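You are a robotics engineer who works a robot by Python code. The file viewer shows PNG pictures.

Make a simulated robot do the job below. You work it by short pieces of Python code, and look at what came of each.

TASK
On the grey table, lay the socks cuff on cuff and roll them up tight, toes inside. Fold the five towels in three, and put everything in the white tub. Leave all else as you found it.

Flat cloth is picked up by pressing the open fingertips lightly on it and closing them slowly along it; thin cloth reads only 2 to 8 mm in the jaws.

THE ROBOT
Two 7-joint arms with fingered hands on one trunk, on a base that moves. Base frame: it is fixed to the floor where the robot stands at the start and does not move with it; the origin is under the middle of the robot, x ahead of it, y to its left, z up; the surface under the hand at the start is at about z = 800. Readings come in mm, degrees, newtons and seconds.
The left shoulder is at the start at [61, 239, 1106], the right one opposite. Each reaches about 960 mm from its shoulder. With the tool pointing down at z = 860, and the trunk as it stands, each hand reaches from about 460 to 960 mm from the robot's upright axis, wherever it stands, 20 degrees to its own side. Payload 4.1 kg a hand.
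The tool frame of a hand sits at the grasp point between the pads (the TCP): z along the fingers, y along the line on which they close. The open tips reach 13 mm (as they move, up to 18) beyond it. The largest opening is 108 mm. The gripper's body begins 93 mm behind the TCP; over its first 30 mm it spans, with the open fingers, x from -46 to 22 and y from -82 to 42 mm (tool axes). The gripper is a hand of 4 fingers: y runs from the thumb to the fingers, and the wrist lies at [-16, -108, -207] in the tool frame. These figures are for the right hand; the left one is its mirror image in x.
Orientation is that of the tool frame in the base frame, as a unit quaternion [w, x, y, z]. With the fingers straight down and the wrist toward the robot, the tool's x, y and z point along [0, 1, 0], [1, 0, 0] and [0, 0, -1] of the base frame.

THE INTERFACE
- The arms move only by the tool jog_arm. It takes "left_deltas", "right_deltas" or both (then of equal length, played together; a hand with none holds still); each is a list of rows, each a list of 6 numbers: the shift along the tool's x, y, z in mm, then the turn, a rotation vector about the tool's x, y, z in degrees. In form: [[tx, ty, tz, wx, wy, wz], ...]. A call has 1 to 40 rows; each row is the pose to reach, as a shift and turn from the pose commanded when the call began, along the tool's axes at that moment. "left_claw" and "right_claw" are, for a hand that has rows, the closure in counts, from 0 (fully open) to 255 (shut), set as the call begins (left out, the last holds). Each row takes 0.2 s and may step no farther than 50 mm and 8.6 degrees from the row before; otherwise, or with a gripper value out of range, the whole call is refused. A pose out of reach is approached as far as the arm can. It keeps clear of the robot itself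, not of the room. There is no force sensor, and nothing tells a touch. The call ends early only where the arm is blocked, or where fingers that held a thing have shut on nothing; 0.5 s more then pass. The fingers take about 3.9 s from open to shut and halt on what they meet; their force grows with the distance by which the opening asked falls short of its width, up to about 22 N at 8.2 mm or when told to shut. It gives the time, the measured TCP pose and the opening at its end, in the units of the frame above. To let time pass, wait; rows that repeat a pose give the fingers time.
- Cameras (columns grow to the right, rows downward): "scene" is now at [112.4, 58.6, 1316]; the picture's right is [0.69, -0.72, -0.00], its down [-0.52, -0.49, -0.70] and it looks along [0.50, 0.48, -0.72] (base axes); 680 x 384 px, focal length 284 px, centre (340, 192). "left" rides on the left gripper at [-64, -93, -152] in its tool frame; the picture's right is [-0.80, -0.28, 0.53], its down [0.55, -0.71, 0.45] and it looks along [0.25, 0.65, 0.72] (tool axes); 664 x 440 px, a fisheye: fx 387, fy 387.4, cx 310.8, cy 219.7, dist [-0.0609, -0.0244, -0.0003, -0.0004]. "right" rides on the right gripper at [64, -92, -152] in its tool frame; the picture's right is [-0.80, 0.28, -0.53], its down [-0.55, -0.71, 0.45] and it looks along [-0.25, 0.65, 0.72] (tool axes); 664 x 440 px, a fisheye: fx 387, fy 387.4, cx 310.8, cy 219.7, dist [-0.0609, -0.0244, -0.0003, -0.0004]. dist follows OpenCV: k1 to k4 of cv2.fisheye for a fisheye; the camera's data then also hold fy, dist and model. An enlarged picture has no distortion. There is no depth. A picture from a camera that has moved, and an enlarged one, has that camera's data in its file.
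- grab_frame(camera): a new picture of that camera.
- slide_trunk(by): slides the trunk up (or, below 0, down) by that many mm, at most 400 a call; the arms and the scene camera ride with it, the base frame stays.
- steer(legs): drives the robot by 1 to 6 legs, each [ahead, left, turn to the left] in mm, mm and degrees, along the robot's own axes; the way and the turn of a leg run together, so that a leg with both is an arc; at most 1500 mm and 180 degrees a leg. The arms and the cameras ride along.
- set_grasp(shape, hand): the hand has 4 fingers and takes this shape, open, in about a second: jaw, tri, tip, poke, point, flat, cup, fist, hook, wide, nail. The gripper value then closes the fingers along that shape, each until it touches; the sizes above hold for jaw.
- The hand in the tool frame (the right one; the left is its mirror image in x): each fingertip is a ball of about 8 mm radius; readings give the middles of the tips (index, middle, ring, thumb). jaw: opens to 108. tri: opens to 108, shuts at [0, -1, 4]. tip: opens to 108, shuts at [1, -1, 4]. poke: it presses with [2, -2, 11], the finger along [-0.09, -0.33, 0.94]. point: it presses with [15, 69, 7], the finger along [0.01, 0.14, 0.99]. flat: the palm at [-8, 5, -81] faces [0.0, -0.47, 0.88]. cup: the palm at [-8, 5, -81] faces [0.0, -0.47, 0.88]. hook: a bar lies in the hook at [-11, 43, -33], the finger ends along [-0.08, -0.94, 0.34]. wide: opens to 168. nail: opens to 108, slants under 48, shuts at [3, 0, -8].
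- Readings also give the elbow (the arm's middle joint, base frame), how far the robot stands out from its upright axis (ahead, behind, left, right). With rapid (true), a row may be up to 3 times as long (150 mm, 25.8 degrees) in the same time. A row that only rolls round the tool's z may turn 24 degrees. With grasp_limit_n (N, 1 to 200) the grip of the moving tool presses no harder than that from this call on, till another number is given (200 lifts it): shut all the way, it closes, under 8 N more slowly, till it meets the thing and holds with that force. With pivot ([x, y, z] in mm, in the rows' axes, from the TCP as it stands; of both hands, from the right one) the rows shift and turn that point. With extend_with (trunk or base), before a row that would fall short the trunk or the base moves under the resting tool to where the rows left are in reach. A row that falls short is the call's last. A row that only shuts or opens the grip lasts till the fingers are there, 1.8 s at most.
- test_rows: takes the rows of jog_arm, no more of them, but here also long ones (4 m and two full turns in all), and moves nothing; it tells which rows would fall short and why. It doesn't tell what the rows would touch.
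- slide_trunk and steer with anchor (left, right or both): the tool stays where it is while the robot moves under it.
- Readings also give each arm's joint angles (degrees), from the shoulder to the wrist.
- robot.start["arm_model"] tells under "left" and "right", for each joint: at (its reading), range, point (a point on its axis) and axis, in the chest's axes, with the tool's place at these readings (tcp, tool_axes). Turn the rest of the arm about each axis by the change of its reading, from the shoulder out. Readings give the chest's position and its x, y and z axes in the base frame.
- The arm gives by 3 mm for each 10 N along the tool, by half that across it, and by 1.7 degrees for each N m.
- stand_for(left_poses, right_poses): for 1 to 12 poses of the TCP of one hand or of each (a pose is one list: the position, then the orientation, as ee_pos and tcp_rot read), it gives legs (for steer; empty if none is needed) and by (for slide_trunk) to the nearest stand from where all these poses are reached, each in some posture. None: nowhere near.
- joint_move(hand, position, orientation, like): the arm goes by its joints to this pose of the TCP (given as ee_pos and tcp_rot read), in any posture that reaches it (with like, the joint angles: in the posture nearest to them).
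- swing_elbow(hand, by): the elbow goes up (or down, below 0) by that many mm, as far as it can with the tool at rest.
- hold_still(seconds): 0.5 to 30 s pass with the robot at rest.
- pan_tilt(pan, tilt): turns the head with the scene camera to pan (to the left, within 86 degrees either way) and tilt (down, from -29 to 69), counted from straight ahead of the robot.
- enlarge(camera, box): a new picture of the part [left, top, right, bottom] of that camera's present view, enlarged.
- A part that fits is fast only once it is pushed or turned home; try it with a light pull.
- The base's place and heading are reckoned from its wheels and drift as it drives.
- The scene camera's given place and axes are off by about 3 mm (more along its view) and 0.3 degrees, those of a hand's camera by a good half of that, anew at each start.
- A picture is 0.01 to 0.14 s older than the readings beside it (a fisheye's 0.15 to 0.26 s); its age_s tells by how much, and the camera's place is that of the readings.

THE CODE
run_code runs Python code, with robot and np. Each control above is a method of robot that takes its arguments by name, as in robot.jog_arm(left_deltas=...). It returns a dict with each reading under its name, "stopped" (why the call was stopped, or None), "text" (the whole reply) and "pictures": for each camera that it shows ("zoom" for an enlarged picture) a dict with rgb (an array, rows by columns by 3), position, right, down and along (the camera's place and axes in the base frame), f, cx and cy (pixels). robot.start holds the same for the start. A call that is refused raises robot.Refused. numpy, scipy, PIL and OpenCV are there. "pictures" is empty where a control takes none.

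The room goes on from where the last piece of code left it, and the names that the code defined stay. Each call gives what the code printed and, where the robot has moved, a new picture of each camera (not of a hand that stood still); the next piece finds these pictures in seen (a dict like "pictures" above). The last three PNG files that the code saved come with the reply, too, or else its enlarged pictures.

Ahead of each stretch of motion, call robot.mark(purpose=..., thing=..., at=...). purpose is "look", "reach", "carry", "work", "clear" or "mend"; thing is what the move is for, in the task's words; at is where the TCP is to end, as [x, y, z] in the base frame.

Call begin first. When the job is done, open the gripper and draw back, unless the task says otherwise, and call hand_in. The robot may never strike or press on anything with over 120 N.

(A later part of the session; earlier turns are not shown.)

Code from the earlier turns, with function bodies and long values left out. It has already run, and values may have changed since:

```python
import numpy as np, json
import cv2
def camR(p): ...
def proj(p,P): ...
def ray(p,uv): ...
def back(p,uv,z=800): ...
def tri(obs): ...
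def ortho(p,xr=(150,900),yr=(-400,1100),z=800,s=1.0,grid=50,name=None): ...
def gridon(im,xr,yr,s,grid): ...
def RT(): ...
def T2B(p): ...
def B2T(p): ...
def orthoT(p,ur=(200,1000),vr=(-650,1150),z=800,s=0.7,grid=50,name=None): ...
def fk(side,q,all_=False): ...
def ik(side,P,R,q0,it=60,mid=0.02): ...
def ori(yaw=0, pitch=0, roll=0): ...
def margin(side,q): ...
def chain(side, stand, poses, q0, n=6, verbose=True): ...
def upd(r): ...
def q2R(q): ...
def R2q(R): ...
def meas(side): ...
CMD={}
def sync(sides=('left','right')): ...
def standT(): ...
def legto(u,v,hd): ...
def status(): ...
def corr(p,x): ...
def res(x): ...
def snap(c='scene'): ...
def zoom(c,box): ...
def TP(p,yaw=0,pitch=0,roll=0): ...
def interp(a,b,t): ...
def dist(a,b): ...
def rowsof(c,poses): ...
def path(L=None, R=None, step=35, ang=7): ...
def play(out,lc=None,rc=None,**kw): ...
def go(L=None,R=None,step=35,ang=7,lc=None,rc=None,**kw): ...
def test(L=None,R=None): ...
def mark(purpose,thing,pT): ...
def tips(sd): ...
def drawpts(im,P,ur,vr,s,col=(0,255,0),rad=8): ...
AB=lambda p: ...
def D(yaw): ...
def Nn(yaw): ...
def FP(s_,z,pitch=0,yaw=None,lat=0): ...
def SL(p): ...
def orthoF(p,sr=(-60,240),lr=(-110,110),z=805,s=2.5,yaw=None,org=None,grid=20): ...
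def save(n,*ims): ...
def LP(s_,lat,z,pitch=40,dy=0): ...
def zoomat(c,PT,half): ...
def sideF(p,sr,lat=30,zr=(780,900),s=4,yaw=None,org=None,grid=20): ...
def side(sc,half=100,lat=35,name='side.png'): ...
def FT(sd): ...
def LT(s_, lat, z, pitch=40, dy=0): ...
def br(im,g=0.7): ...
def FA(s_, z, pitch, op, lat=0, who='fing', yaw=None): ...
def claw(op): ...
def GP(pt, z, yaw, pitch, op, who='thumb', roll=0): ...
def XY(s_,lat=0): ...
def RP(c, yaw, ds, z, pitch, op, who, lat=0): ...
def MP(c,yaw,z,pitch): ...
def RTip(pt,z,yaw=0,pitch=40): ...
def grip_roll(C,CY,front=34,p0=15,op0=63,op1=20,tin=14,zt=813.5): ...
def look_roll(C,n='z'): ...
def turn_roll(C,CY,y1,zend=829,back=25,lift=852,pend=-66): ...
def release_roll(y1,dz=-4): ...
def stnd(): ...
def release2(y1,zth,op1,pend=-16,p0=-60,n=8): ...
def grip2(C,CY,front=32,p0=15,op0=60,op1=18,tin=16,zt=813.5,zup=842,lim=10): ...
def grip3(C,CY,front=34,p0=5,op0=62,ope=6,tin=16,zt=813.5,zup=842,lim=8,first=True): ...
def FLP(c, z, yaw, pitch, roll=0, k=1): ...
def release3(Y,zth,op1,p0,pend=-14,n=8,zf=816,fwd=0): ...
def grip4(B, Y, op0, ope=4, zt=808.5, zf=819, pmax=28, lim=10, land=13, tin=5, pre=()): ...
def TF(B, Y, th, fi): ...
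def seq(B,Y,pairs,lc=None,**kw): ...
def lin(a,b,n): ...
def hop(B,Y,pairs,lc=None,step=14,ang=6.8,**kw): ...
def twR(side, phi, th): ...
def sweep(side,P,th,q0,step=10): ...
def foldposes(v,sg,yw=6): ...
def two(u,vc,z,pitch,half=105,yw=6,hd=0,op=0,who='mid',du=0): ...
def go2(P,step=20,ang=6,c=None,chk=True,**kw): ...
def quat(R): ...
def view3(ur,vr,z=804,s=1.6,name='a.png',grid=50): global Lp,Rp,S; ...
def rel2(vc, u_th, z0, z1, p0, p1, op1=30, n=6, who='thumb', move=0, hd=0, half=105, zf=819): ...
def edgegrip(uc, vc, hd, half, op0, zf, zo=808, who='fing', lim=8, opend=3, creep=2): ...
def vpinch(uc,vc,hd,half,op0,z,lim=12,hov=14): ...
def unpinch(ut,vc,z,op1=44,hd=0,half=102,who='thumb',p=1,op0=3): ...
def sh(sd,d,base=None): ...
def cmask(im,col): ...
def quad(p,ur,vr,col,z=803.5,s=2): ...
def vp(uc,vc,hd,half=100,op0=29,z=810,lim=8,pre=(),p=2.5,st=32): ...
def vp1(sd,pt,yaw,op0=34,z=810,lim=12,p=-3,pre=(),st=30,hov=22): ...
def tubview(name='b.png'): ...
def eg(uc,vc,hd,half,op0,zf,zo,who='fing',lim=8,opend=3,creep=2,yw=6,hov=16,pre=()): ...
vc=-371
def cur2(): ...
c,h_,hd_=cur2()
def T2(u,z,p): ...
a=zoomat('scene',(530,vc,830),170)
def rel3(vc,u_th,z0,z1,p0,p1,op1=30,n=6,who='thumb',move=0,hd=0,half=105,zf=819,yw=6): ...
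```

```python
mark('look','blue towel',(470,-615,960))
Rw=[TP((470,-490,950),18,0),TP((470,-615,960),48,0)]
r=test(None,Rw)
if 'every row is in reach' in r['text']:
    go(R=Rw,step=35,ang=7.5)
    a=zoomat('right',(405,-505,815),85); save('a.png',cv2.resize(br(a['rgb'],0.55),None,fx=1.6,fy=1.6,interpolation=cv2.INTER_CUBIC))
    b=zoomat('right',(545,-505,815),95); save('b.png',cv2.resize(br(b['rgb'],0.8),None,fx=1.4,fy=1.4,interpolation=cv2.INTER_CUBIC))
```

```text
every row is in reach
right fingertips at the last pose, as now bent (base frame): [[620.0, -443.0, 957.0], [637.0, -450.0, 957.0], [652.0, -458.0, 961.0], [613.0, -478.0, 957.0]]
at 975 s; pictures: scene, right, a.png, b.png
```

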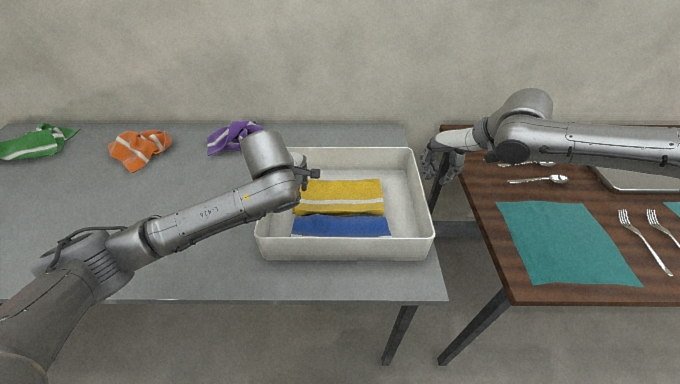

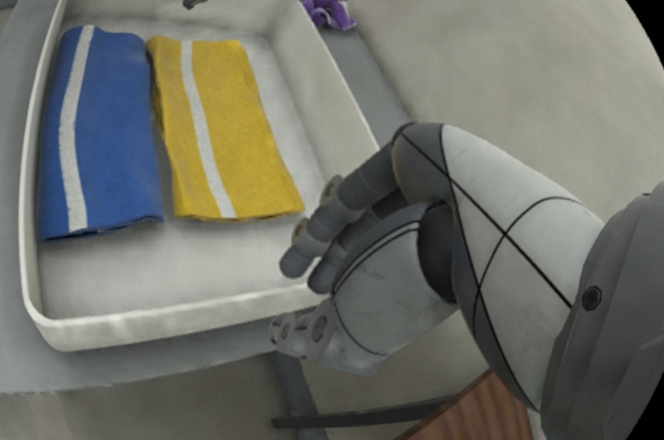

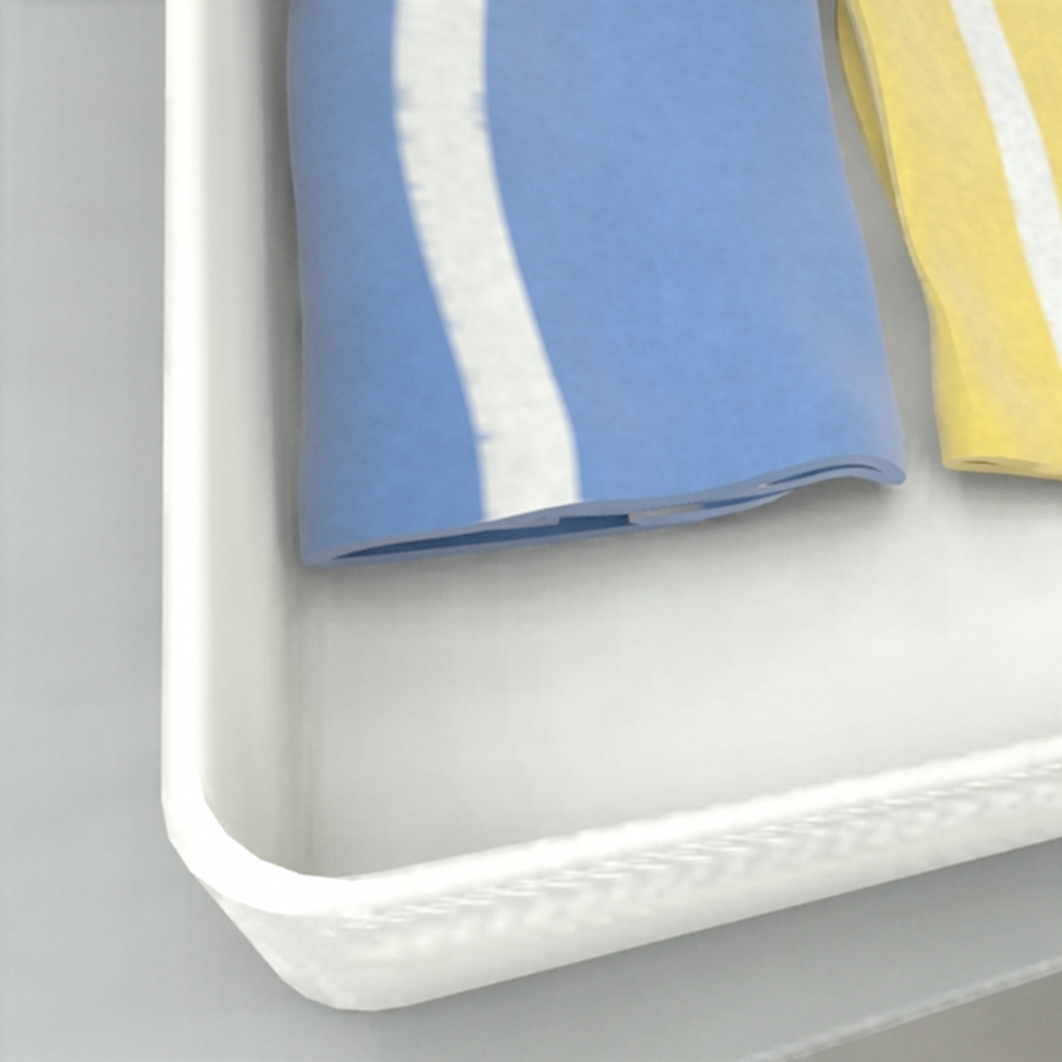

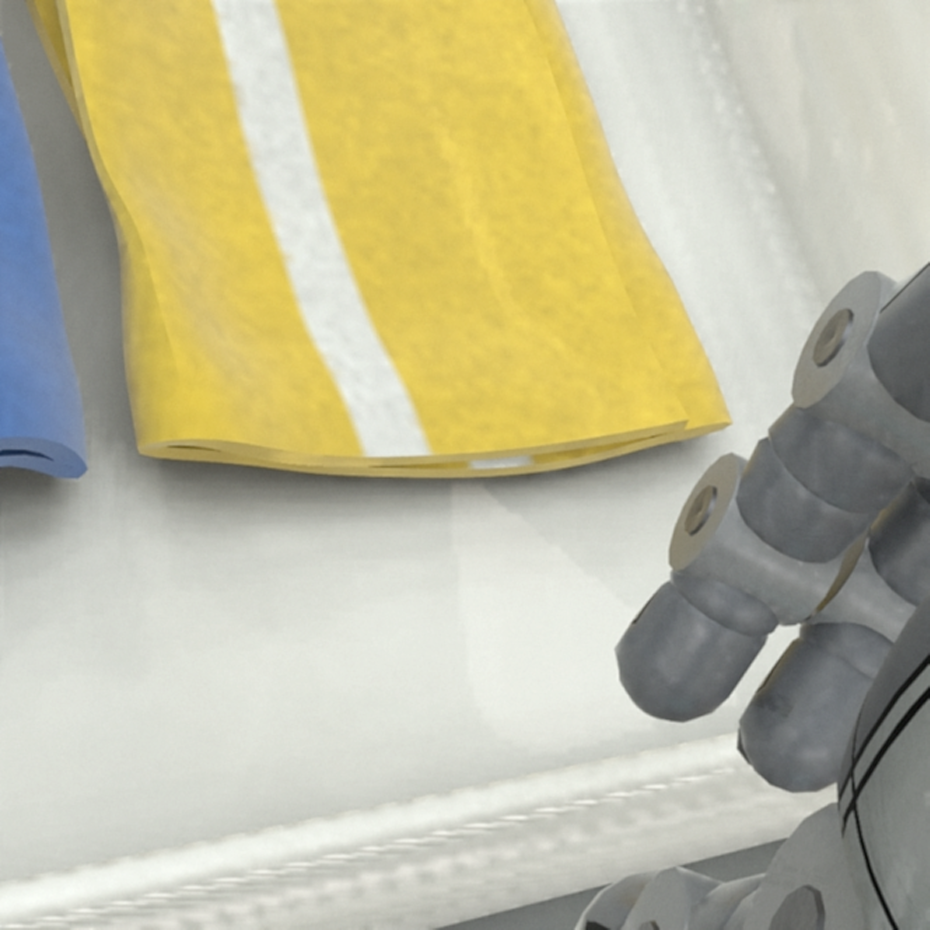

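```python
mark('mend','yellow towel',(582,-285,824))
vc=-372; hf=86
A=two(555,vc,905,2.5,half=hf+4,yw=8)
Lw=[interp(CMD['left'],A[0],0.5),A[0]]; Rw=[TP((500,-500,950),18,1),A[1]]
W=list(zip(Lw,Rw))+[two(560,vc,836,2.5,half=hf,yw=8),two(560,vc,822.8,2.5,half=hf,yw=8)]
if go2(W,step=[35,30,22,6],ang=7.5,c=claw(40)):
    print(tips('left'),tips('right'))
    go2([two(584,vc,822.8,2.5,half=hf,yw=8),two(584,vc,845,2.5,half=hf,yw=8),two(470,vc,880,0,half=95,yw=6)],step=[6,12,30])
    view3((320,690),(-580,-180),z=815,s=1.3)
```

```text
[[ 585.7 -299.5  825.8]
 [ 589.6 -279.8  826.3]
 [ 592.  -262.1  830.1]
 [ 532.4 -278.9  824.3]] [[ 584.9 -443.5  826.4]
 [ 588.2 -461.8  826.4]
 [ 591.4 -479.6  830.5]
 [ 532.2 -462.1  825.3]]
at 981 s; pictures: scene, right, left, a.png
```

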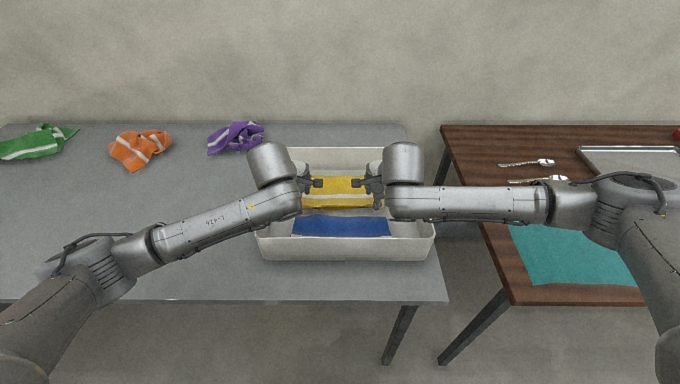

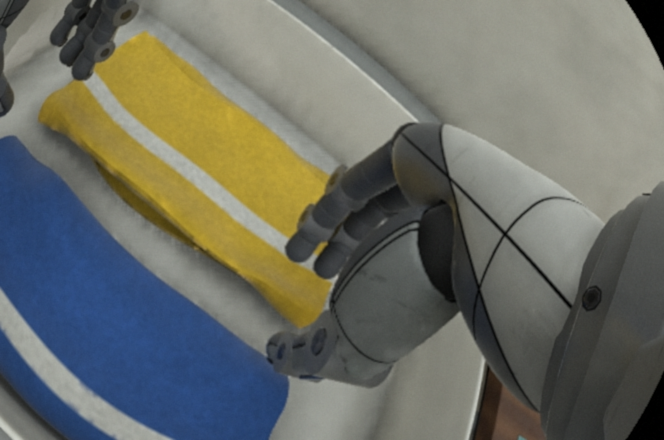

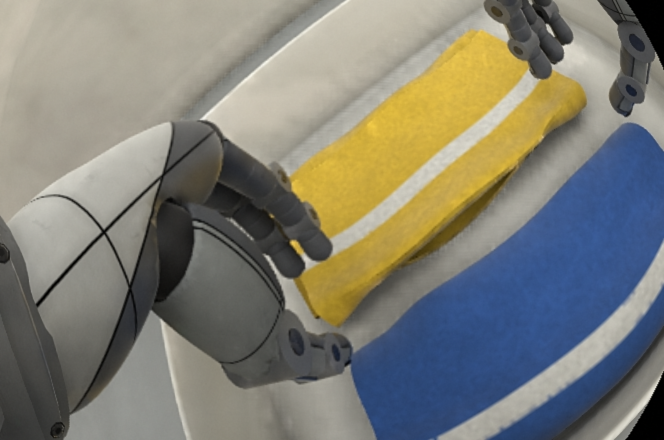

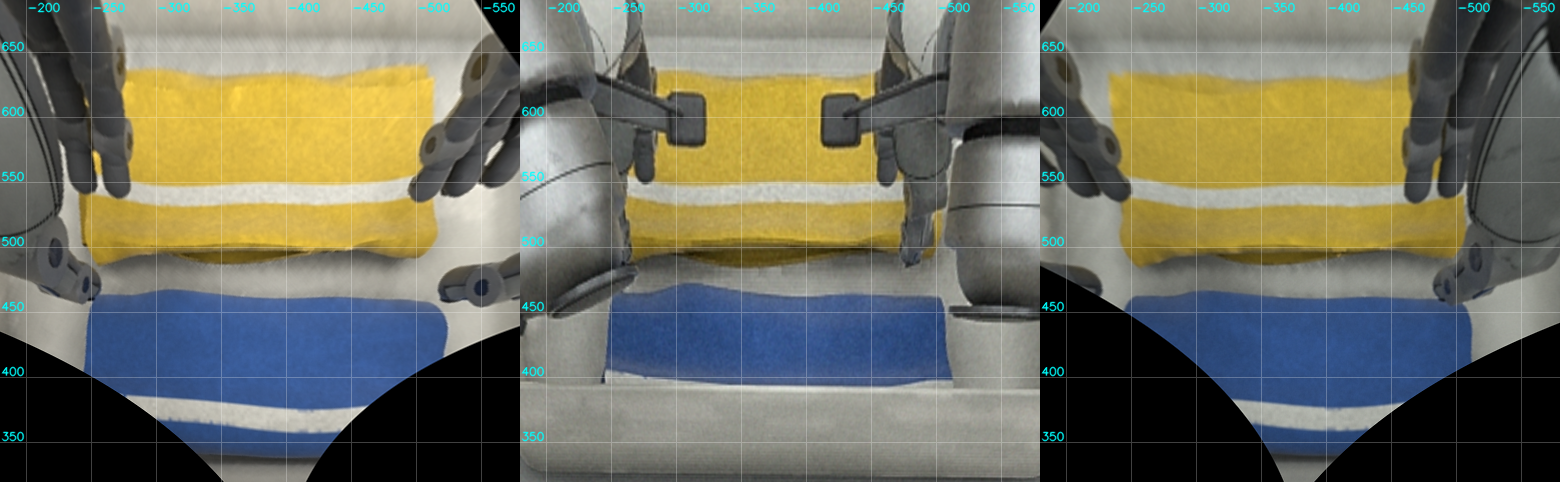

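```python
mark('mend','blue towel',(435,-284,825))
hf=88
def PT2(uth,zth,op,zf,yw=7,half=None):
    p=np.degrees(np.arcsin((zf-zth)/(op+16)))+1.2
    return two(uth,vc,zth,p,half=half or hf,yw=yw,op=op,who='thumb')
if go2([PT2(402,858,22,856),PT2(402,842,22,840)],step=[20,10],c=claw(22)):
    rows=[PT2(402,836,24,835),PT2(402,831,29,831),PT2(402,829,35,827),PT2(402,828,40,823.5),PT2(402,828,45,821),PT2(402,828,47,820),PT2(402,828,47,820)]
    play({'left':[r[0] for r in rows],'right':[r[1] for r in rows]},lc=claw(47),rc=claw(47))
    print(tips('left'),tips('right'))
    a=zoom('left',[480,0,664,160]); b=zoom('right',[0,0,184,160]); save('b.png',br(a['rgb']),br(b['rgb']))
    view3((320,560),(-580,-180),z=815,s=1.3)
```

```text
[[ 462.2 -300.7  822.8]
 [ 464.2 -281.2  823.4]
 [ 466.6 -263.3  826.6]
 [ 401.7 -281.6  829.4]] [[ 462.3 -444.1  820.8]
 [ 464.8 -461.6  820.4]
 [ 467.6 -477.4  824.4]
 [ 401.2 -462.2  827.6]]
at 985 s; pictures: scene, right, left, b.png, a.png
```

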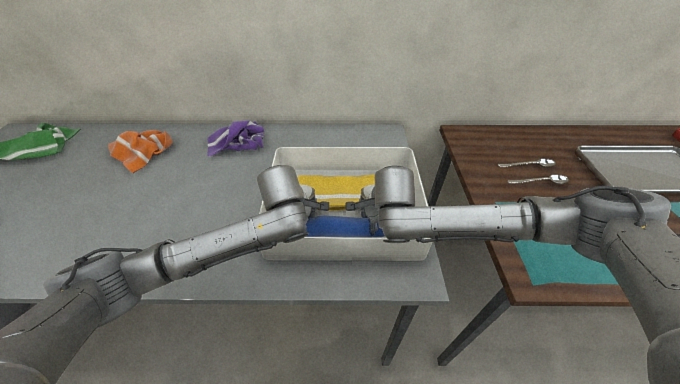

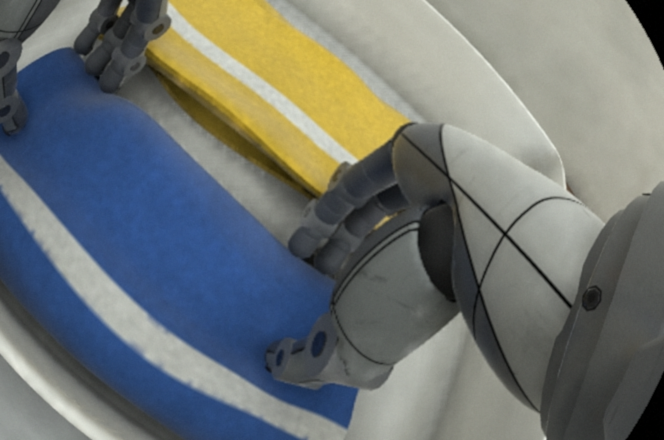

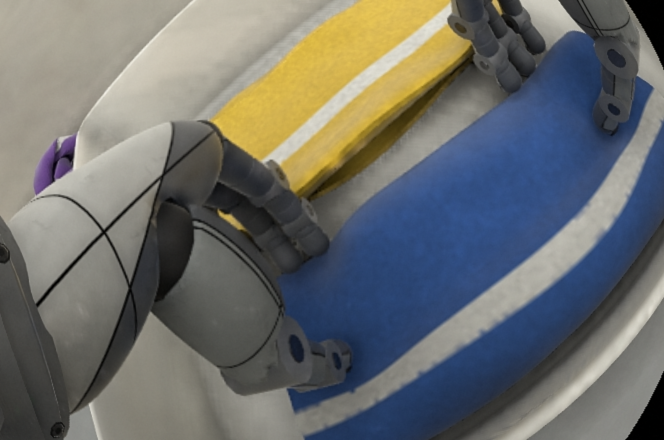

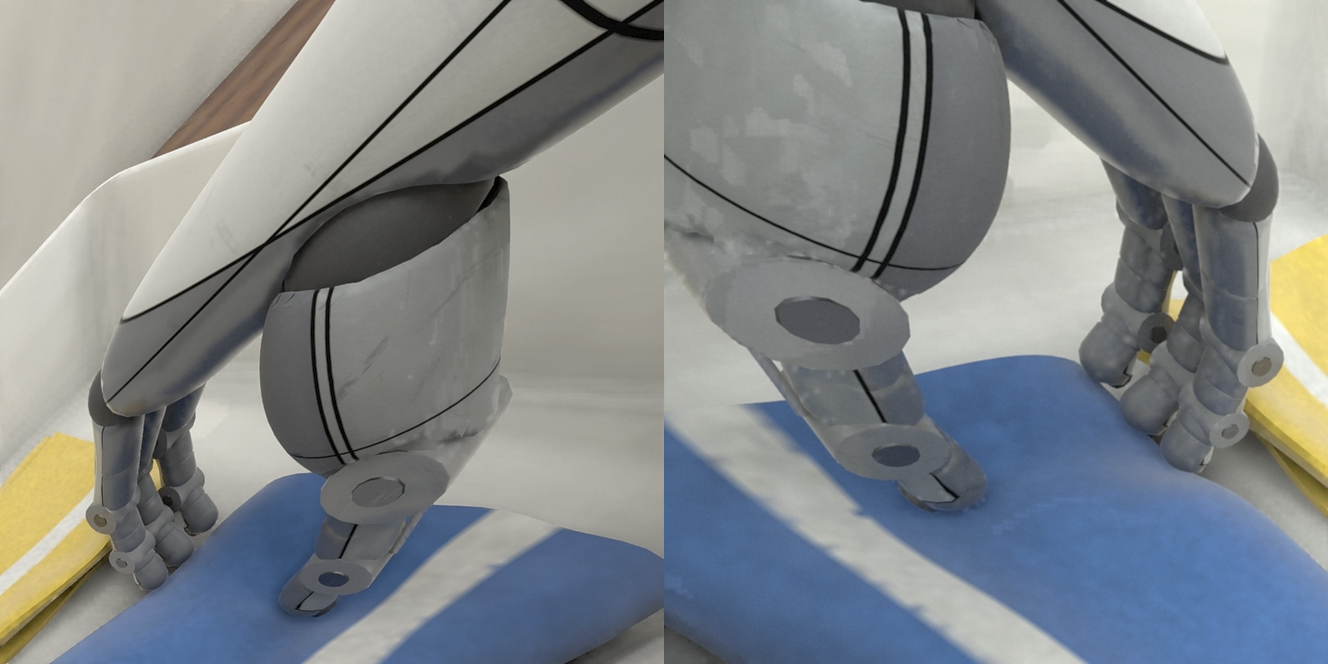

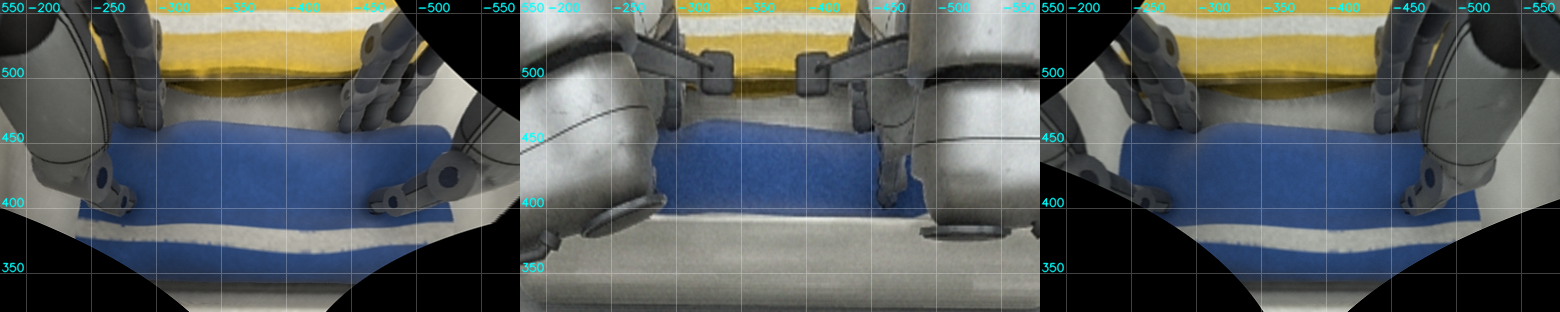

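```python
mark('mend','blue towel',(432,-282,824))
hf=92
eg(420,vc,0,hf,39,825,818.5,who='thumb',lim=10,yw=7,hov=13,creep=-3)
c,h_,hd_=cur2(); print(c,h_,hd_)
go2([two(c[0],c[1],c[2]+15,-14,half=h_,yw=7),two(c[0]-8,c[1],c[2]+65,-8,half=h_,yw=7)],step=[8,16])
a=zoomat('scene',(420,vc,850),190); save('b.png',a['rgb'])
```

```text
STOPPED: stopped in row 4 (right hand): the held thing left the tool; the commanded pose is now the measured one
t: 986.5
left_ee_pos: [508.1, -149.1, 828.5]
left_tcp_rot: [-0.028, 0.648, 0.76, -0.033]
left_opening: 38.9
left_shape: jaw
left_fingertips: [[-7.6, 26.9, 4.3], [9.1, 26.5, 4.2], [27.7, 27.2, 0.5], [1.8, -27.5, 2.6]]
left_joint angles: [39.8, 33.7, -57.4, 108.5, 22.9, -81.8, 63.5]
left_elbow: [154.0, 67.0, 996.0]
right_ee_pos: [556.7, -318.4, 827.8]
right_tcp_rot: [-0.025, 0.553, 0.832, -0.036]
right_opening: 37.4
right_shape: jaw
right_fingertips: [[7.8, 25.7, 3.8], [-9.5, 27.2, 4.3], [-27.0, 27.8, 1.2], [-2.1, -28.2, 2.9]]
right_joint angles: [56.6, 41.6, -80.1, 109.3, 30.0, -71.2, 82.5]
rig
[ 447.  -371.4  824.2] 88.10630332435056 0.015245331806103999
at 988 s; pictures: scene, right, left, b.png
```

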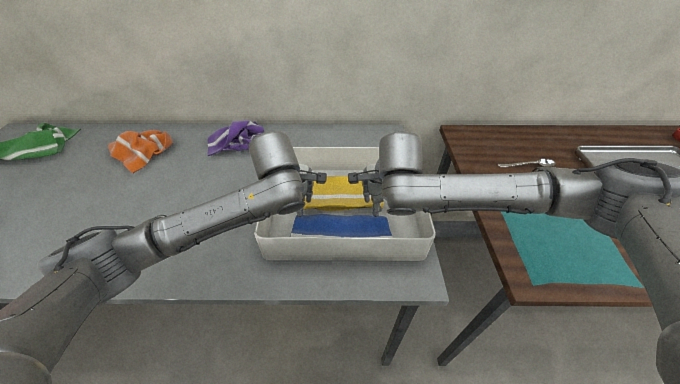

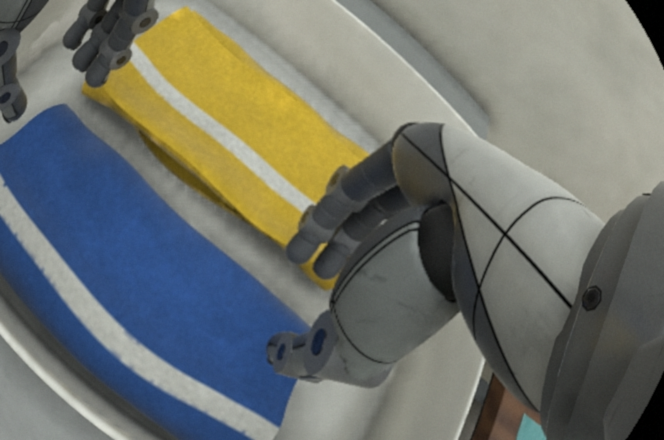

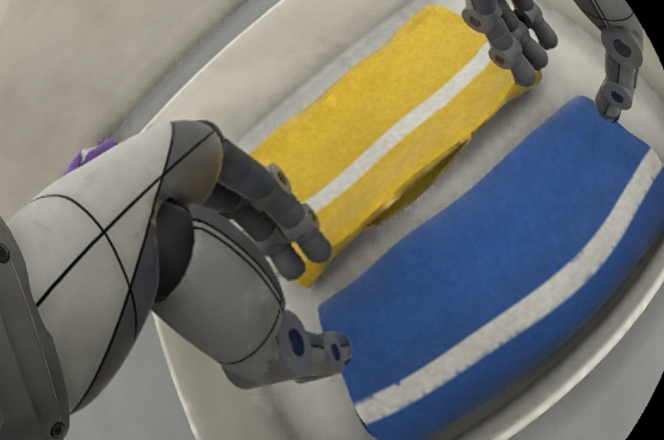

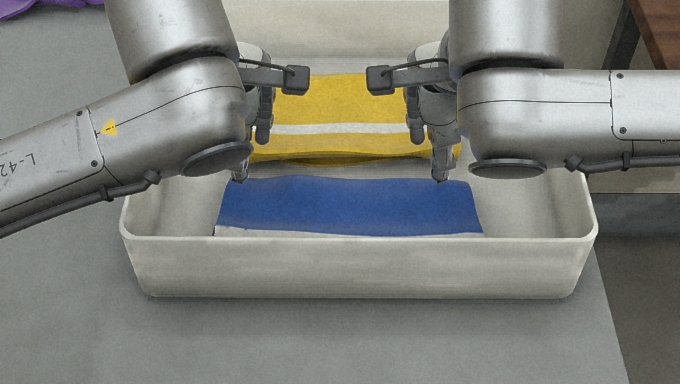

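```python
ok=eg(420,vc,0,hf,39,825,818.5,who='thumb',lim=10,yw=7,hov=13,creep=-3)
if ok:
    c,h_,hd_=cur2(); print(c,h_,hd_)
    go2([two(c[0],c[1],c[2]+15,-14,half=h_,yw=7),two(c[0]-8,c[1],c[2]+65,-8,half=h_,yw=7)],step=[8,16])
a=zoomat('scene',(420,vc,850),190); save('b.png',a['rgb'])
```

```text
down 38.5 39.4 [[ 472.8 -294.5  821.1]
 [ 474.4 -277.9  821.2]
 [ 419.4 -277.9  826.8]] [[ 471.2 -449.6  821.1]
 [ 474.7 -466.6  820.5]
 [ 419.1 -466.   826.4]]
shut 0.0 0.0 [[ 428.5 -291.   819.9]
 [ 431.3 -273.   820.1]
 [ 408.2 -278.2  829.1]] [[ 428.3 -453.   820.2]
 [ 431.6 -471.   819.3]
 [ 410.4 -464.2  825.8]]
[ 425.8 -372.   821.4] 90.92530753533077 -1.790968918391128e-14
at 995 s; pictures: scene, right, left, b.png
```

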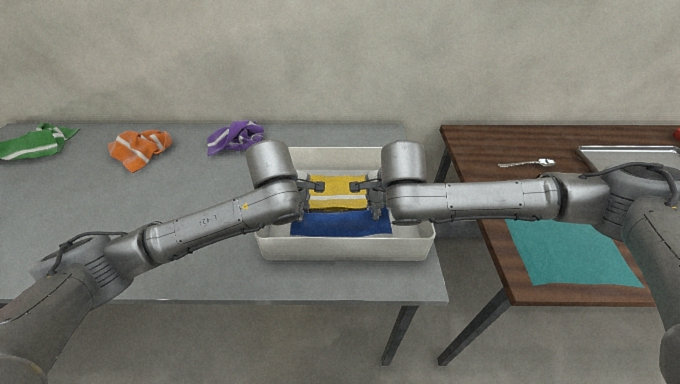

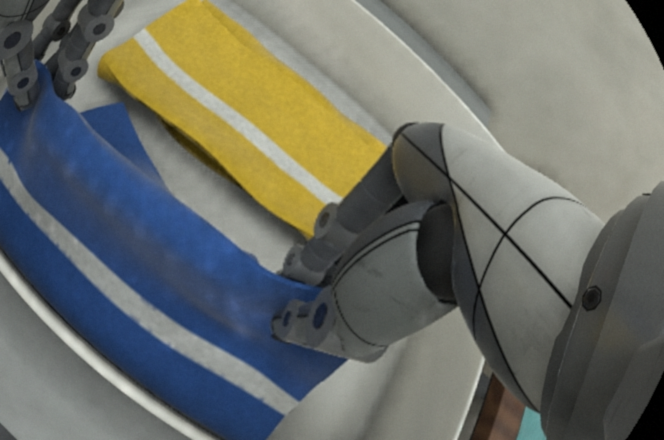

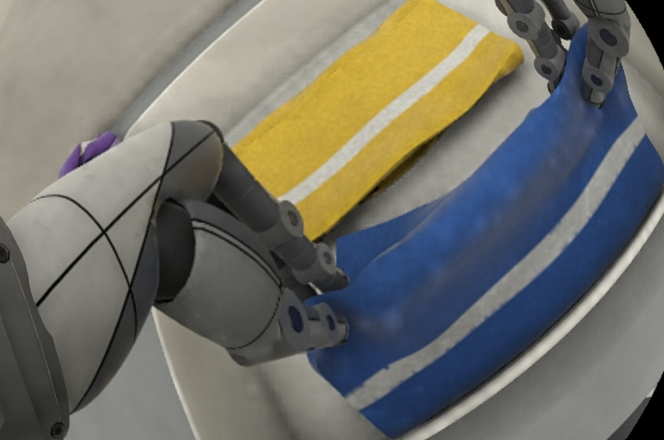

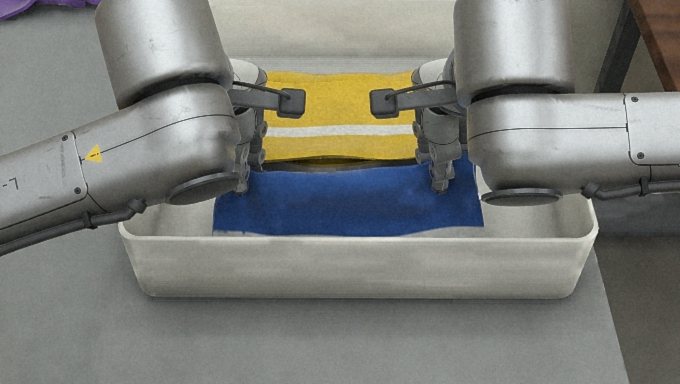

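```python
mark('mend','blue towel',(440,-281,1120))
go2([two(405,c[1],960,-2,half=h_,yw=7),two(420,c[1],1050,2,half=h_,yw=7),two(440,c[1],1120,6,half=h_,yw=7)],step=[22,25,25])
a=zoomat('scene',(430,vc,960),220); save('b.png',a['rgb'])
```

```text
at 998 s; pictures: scene, right, left, b.png
```

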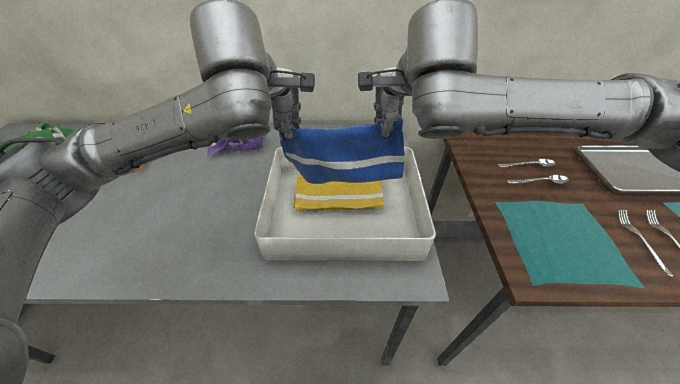

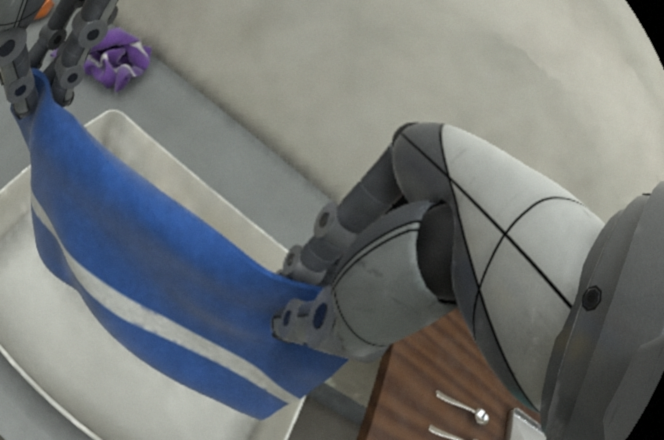

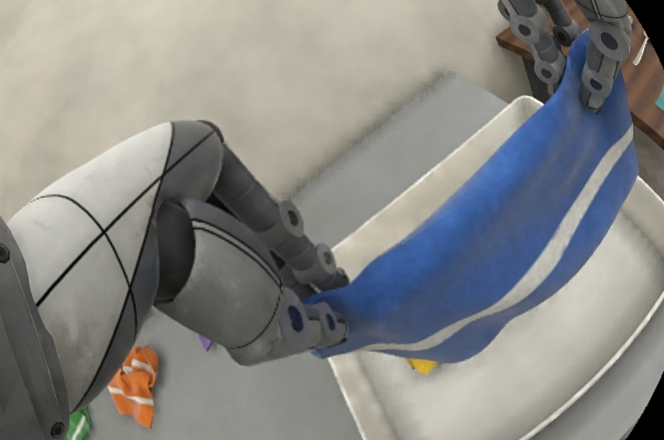

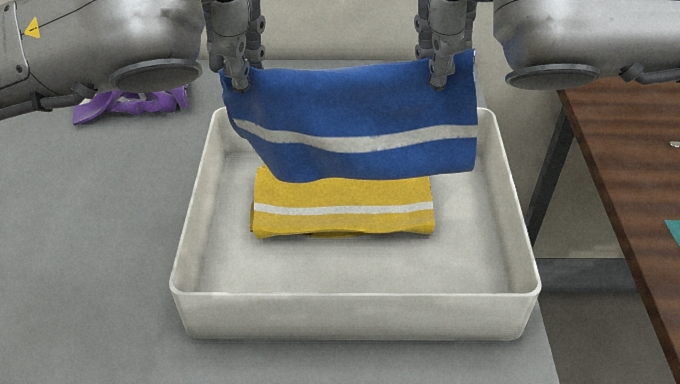

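```python
mark('mend','blue towel',(365,110,832))
upd(robot.steer(legs=[legto(-225,20,0)])); sync(); status()
c,h_,hd_=cur2(); print(c,h_,hd_)
go2([two(470,22,1000,22,half=h_,yw=7),two(490,22,950,30,half=h_,yw=7)],step=[28,20])
a=zoomat('scene',(480,22,870),200); save('b.png',a['rgb'])
```

```text
t 1001.1 stand [-228.5   15.7   -0.6] chest z 1231.0 out [660.0, 290.0, 500.0, 510.0]
left [ 382.8  106.5 1123.8] yaw -7 pitch 6 open 0.0 cmd-err [0. 0. 0.] q [  64.   44.  -46.  130.   44. -103.   73.] elb [ 190.  435. 1160.]
right [ 382.7  -74.9 1123.8] yaw 7 pitch 6 open 0.0 cmd-err [0. 0. 0.] q [ 78.  54. -64. 130.  51. -89.  84.] elb [ 179. -434. 1256.]
[ 383.2   15.8 1119.8] 90.65343062157415 -0.03645840362932625
at 1005 s; pictures: scene, right, left, b.png
```

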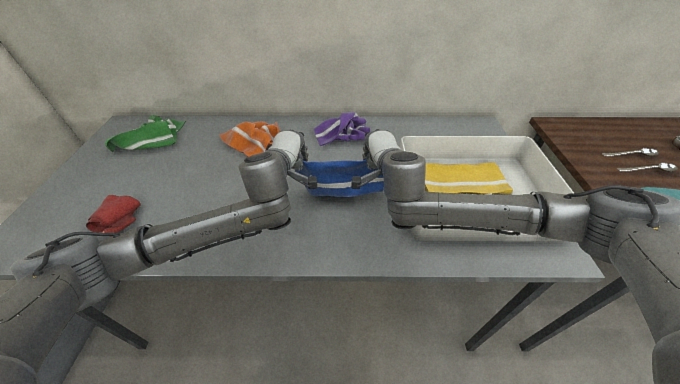

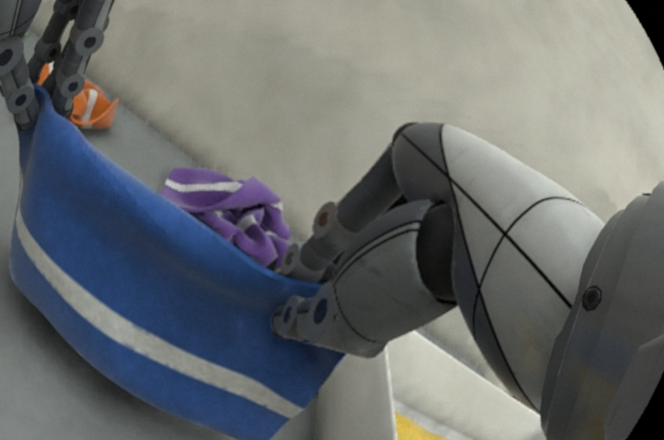

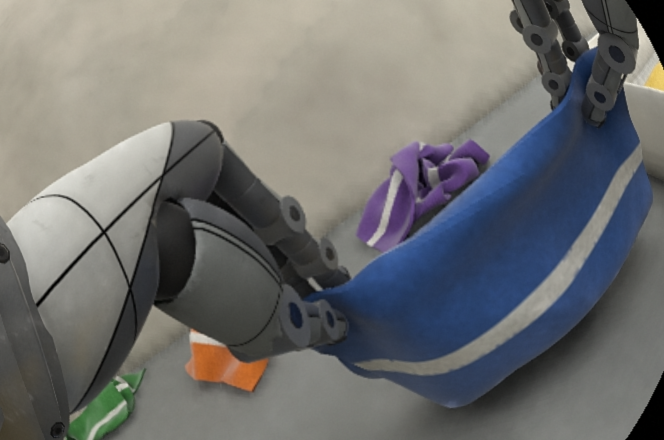

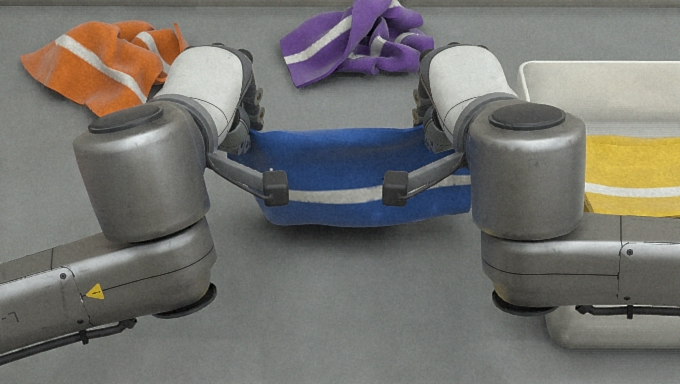

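```python
vc=24
W=[two(505,vc,922,34,half=h_,yw=7),two(440,vc,902,35,half=h_,yw=7),two(385,vc,865,35,half=h_,yw=7),two(350,vc,834,35,half=h_,yw=7)]
if go2(W,step=[14,16,16,14]):
    print(tips('left'),tips('right'))
    view3((280,600),(-160,200),z=808,s=1.3)
```

```text
[[352.3 103.5 835.7]
 [357.2 123.3 835.4]
 [351.6 143.4 838.6]
 [338.  116.7 824.7]] [[352.4 -55.4 836.4]
 [359.  -73.5 837.5]
 [351.3 -93.2 837.8]
 [339.7 -66.9 826.6]]
at 1008 s; pictures: scene, right, left, a.png
```

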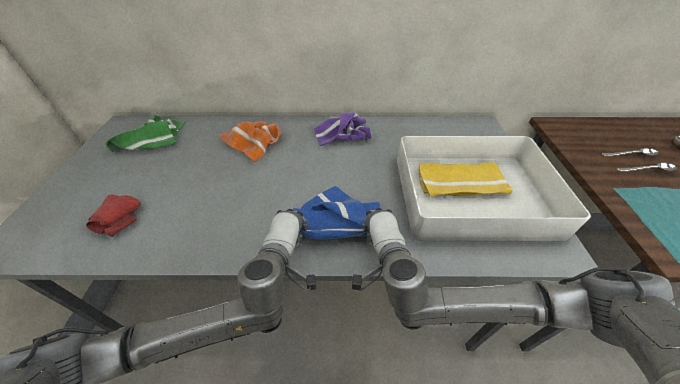

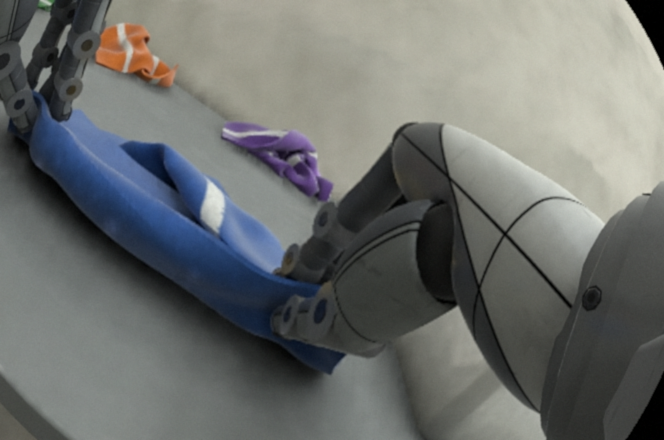

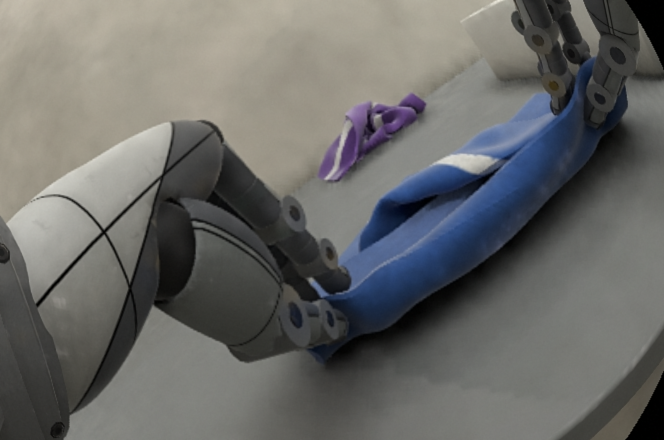

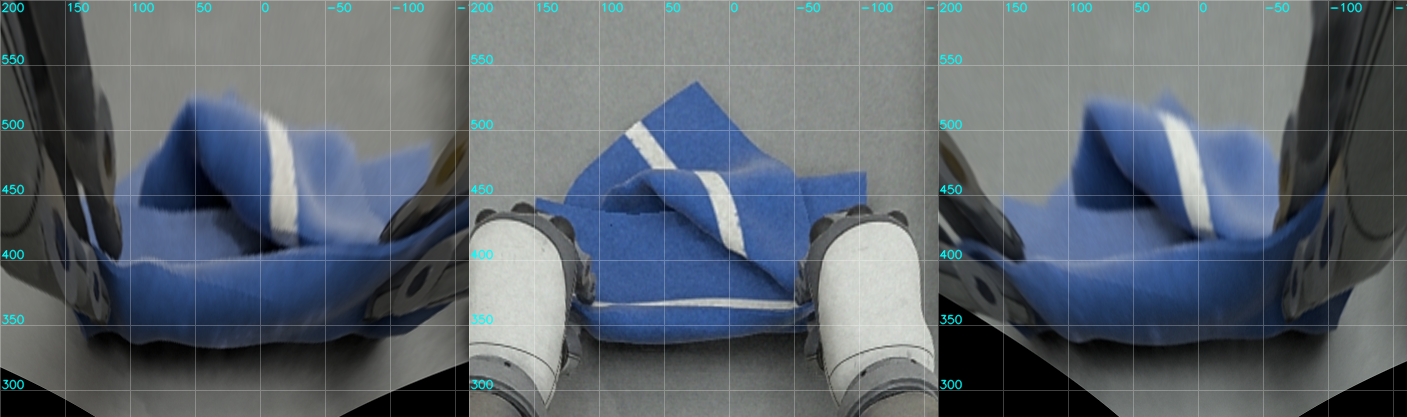

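```python
a=zoom('scene',[285,178,400,248]); save('a.png',cv2.resize(br(a['rgb'],0.6),None,fx=1.6,fy=1.6,interpolation=cv2.INTER_CUBIC))
b=zoom('left',[400,30,664,290]); d=zoom('right',[100,130,380,390]); save('b.png',br(b['rgb'],0.6),br(d['rgb'],0.6))
```

```text
at 1008 s; pictures: a.png, b.png
```

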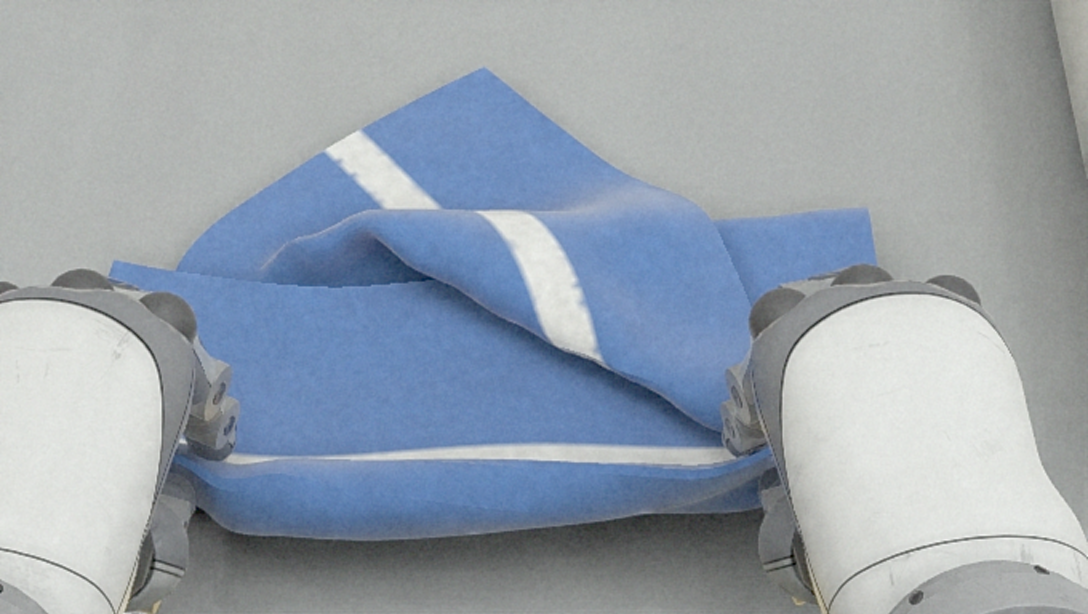

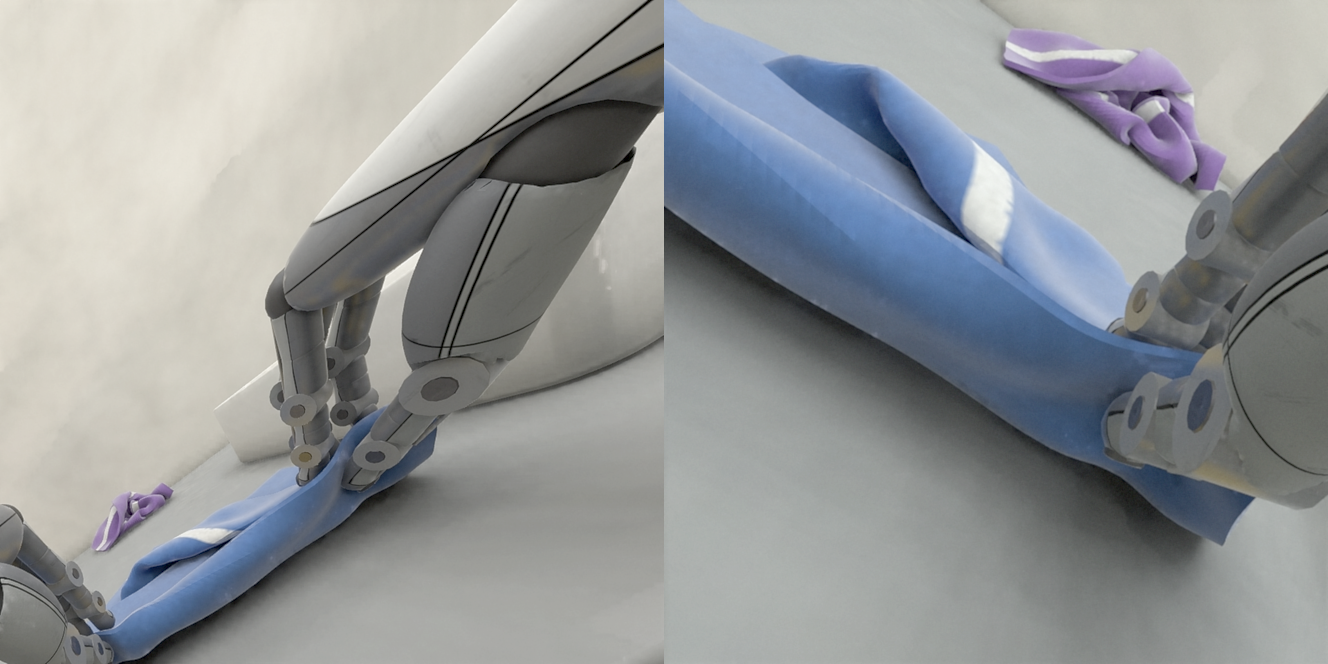

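```python
mark('mend','blue towel',(350,-36,834))
P,R=CMD['right']; th=B2T(P+R@np.array([0,-8,3.3])); print(th)
def rp(op,dv,dz=0,du=0,yw=7): return GP((th[0]+du,th[1]+dv),th[2]+dz,yw,35,op,'thumb')
ok=play({'right':[rp(4,0),rp(9,0,0,-1),rp(15,0,0,-2),rp(16,8,0,-3,8),rp(16,20,0,-3,9),rp(16,31,0,-3,10)]},rc=claw(16))
if ok:
    ok=play({'right':[rp(12,31,0,-2,10),rp(7,31,0,-1,10),rp(2,31,0,0,10),rp(0,31,0,0,10),rp(0,31,0,0,10)]},rc=255,grasp_limit_n=12)
print(tips('right'))
b=zoom('left',[400,30,664,290]); d=zoom('right',[100,130,380,390]); save('b.png',br(b['rgb'],0.6),br(d['rgb'],0.6))
```

```text
[343.1 -67.5 830. ]
[[358.  -24.9 842.1]
 [360.7 -41.9 841.3]
 [358.  -60.5 842.1]
 [342.7 -34.4 831.6]]
at 1012 s; pictures: scene, right, b.png
```

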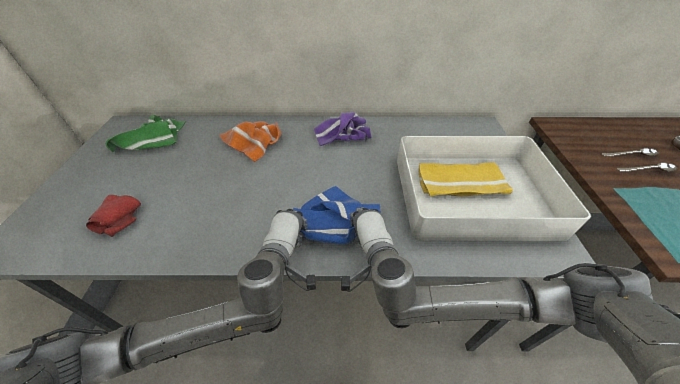

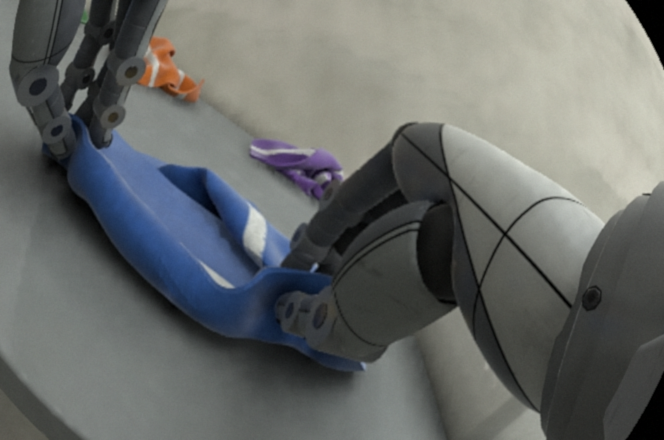

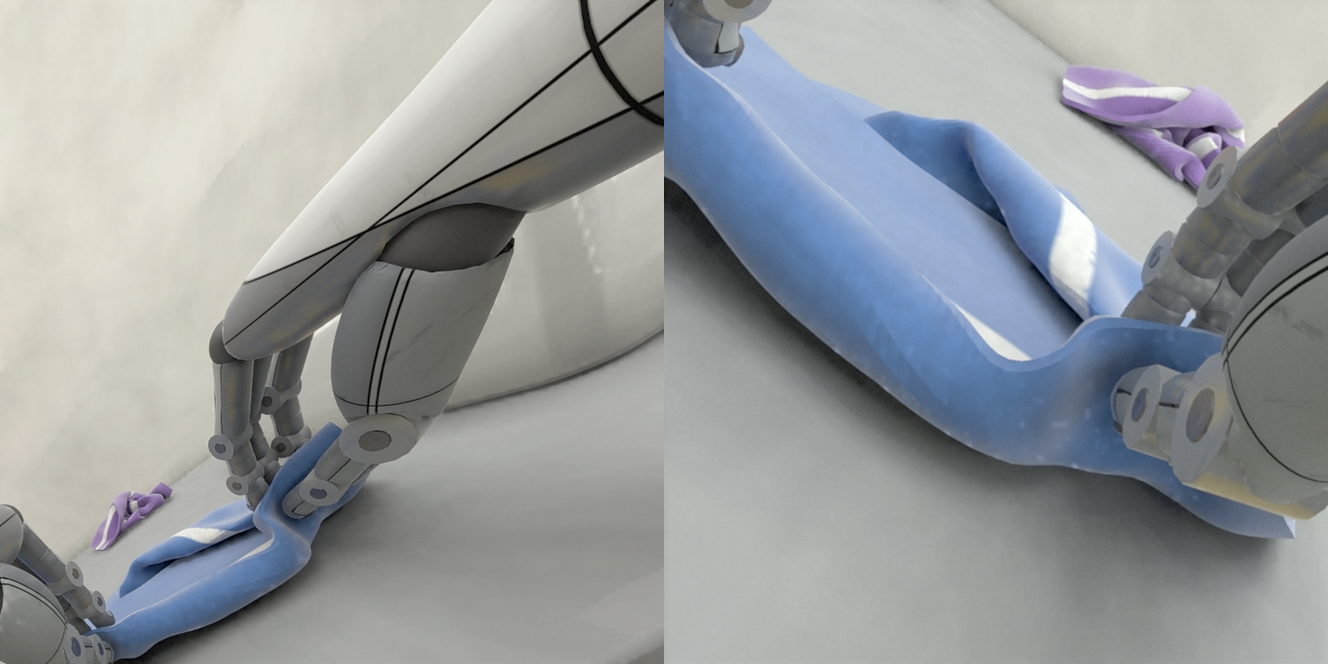

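```python
mark('mend','blue towel',(430,112,1000))
c,h_,hd_=cur2(); print(c,h_,hd_)
h_=84.5; vc=30
go2([two(356,vc,850,30,half=h_,yw=8),two(410,vc,920,15,half=h_,yw=8),two(440,vc,1010,2,half=h_,yw=8)],step=[10,22,25])
a=zoomat('scene',(440,vc,900),220); save('b.png',a['rgb'])
```

```text
[350.   39.7 834. ] 74.97338180717645 -0.020564411423510533
at 1016 s; pictures: scene, right, left, b.png
```

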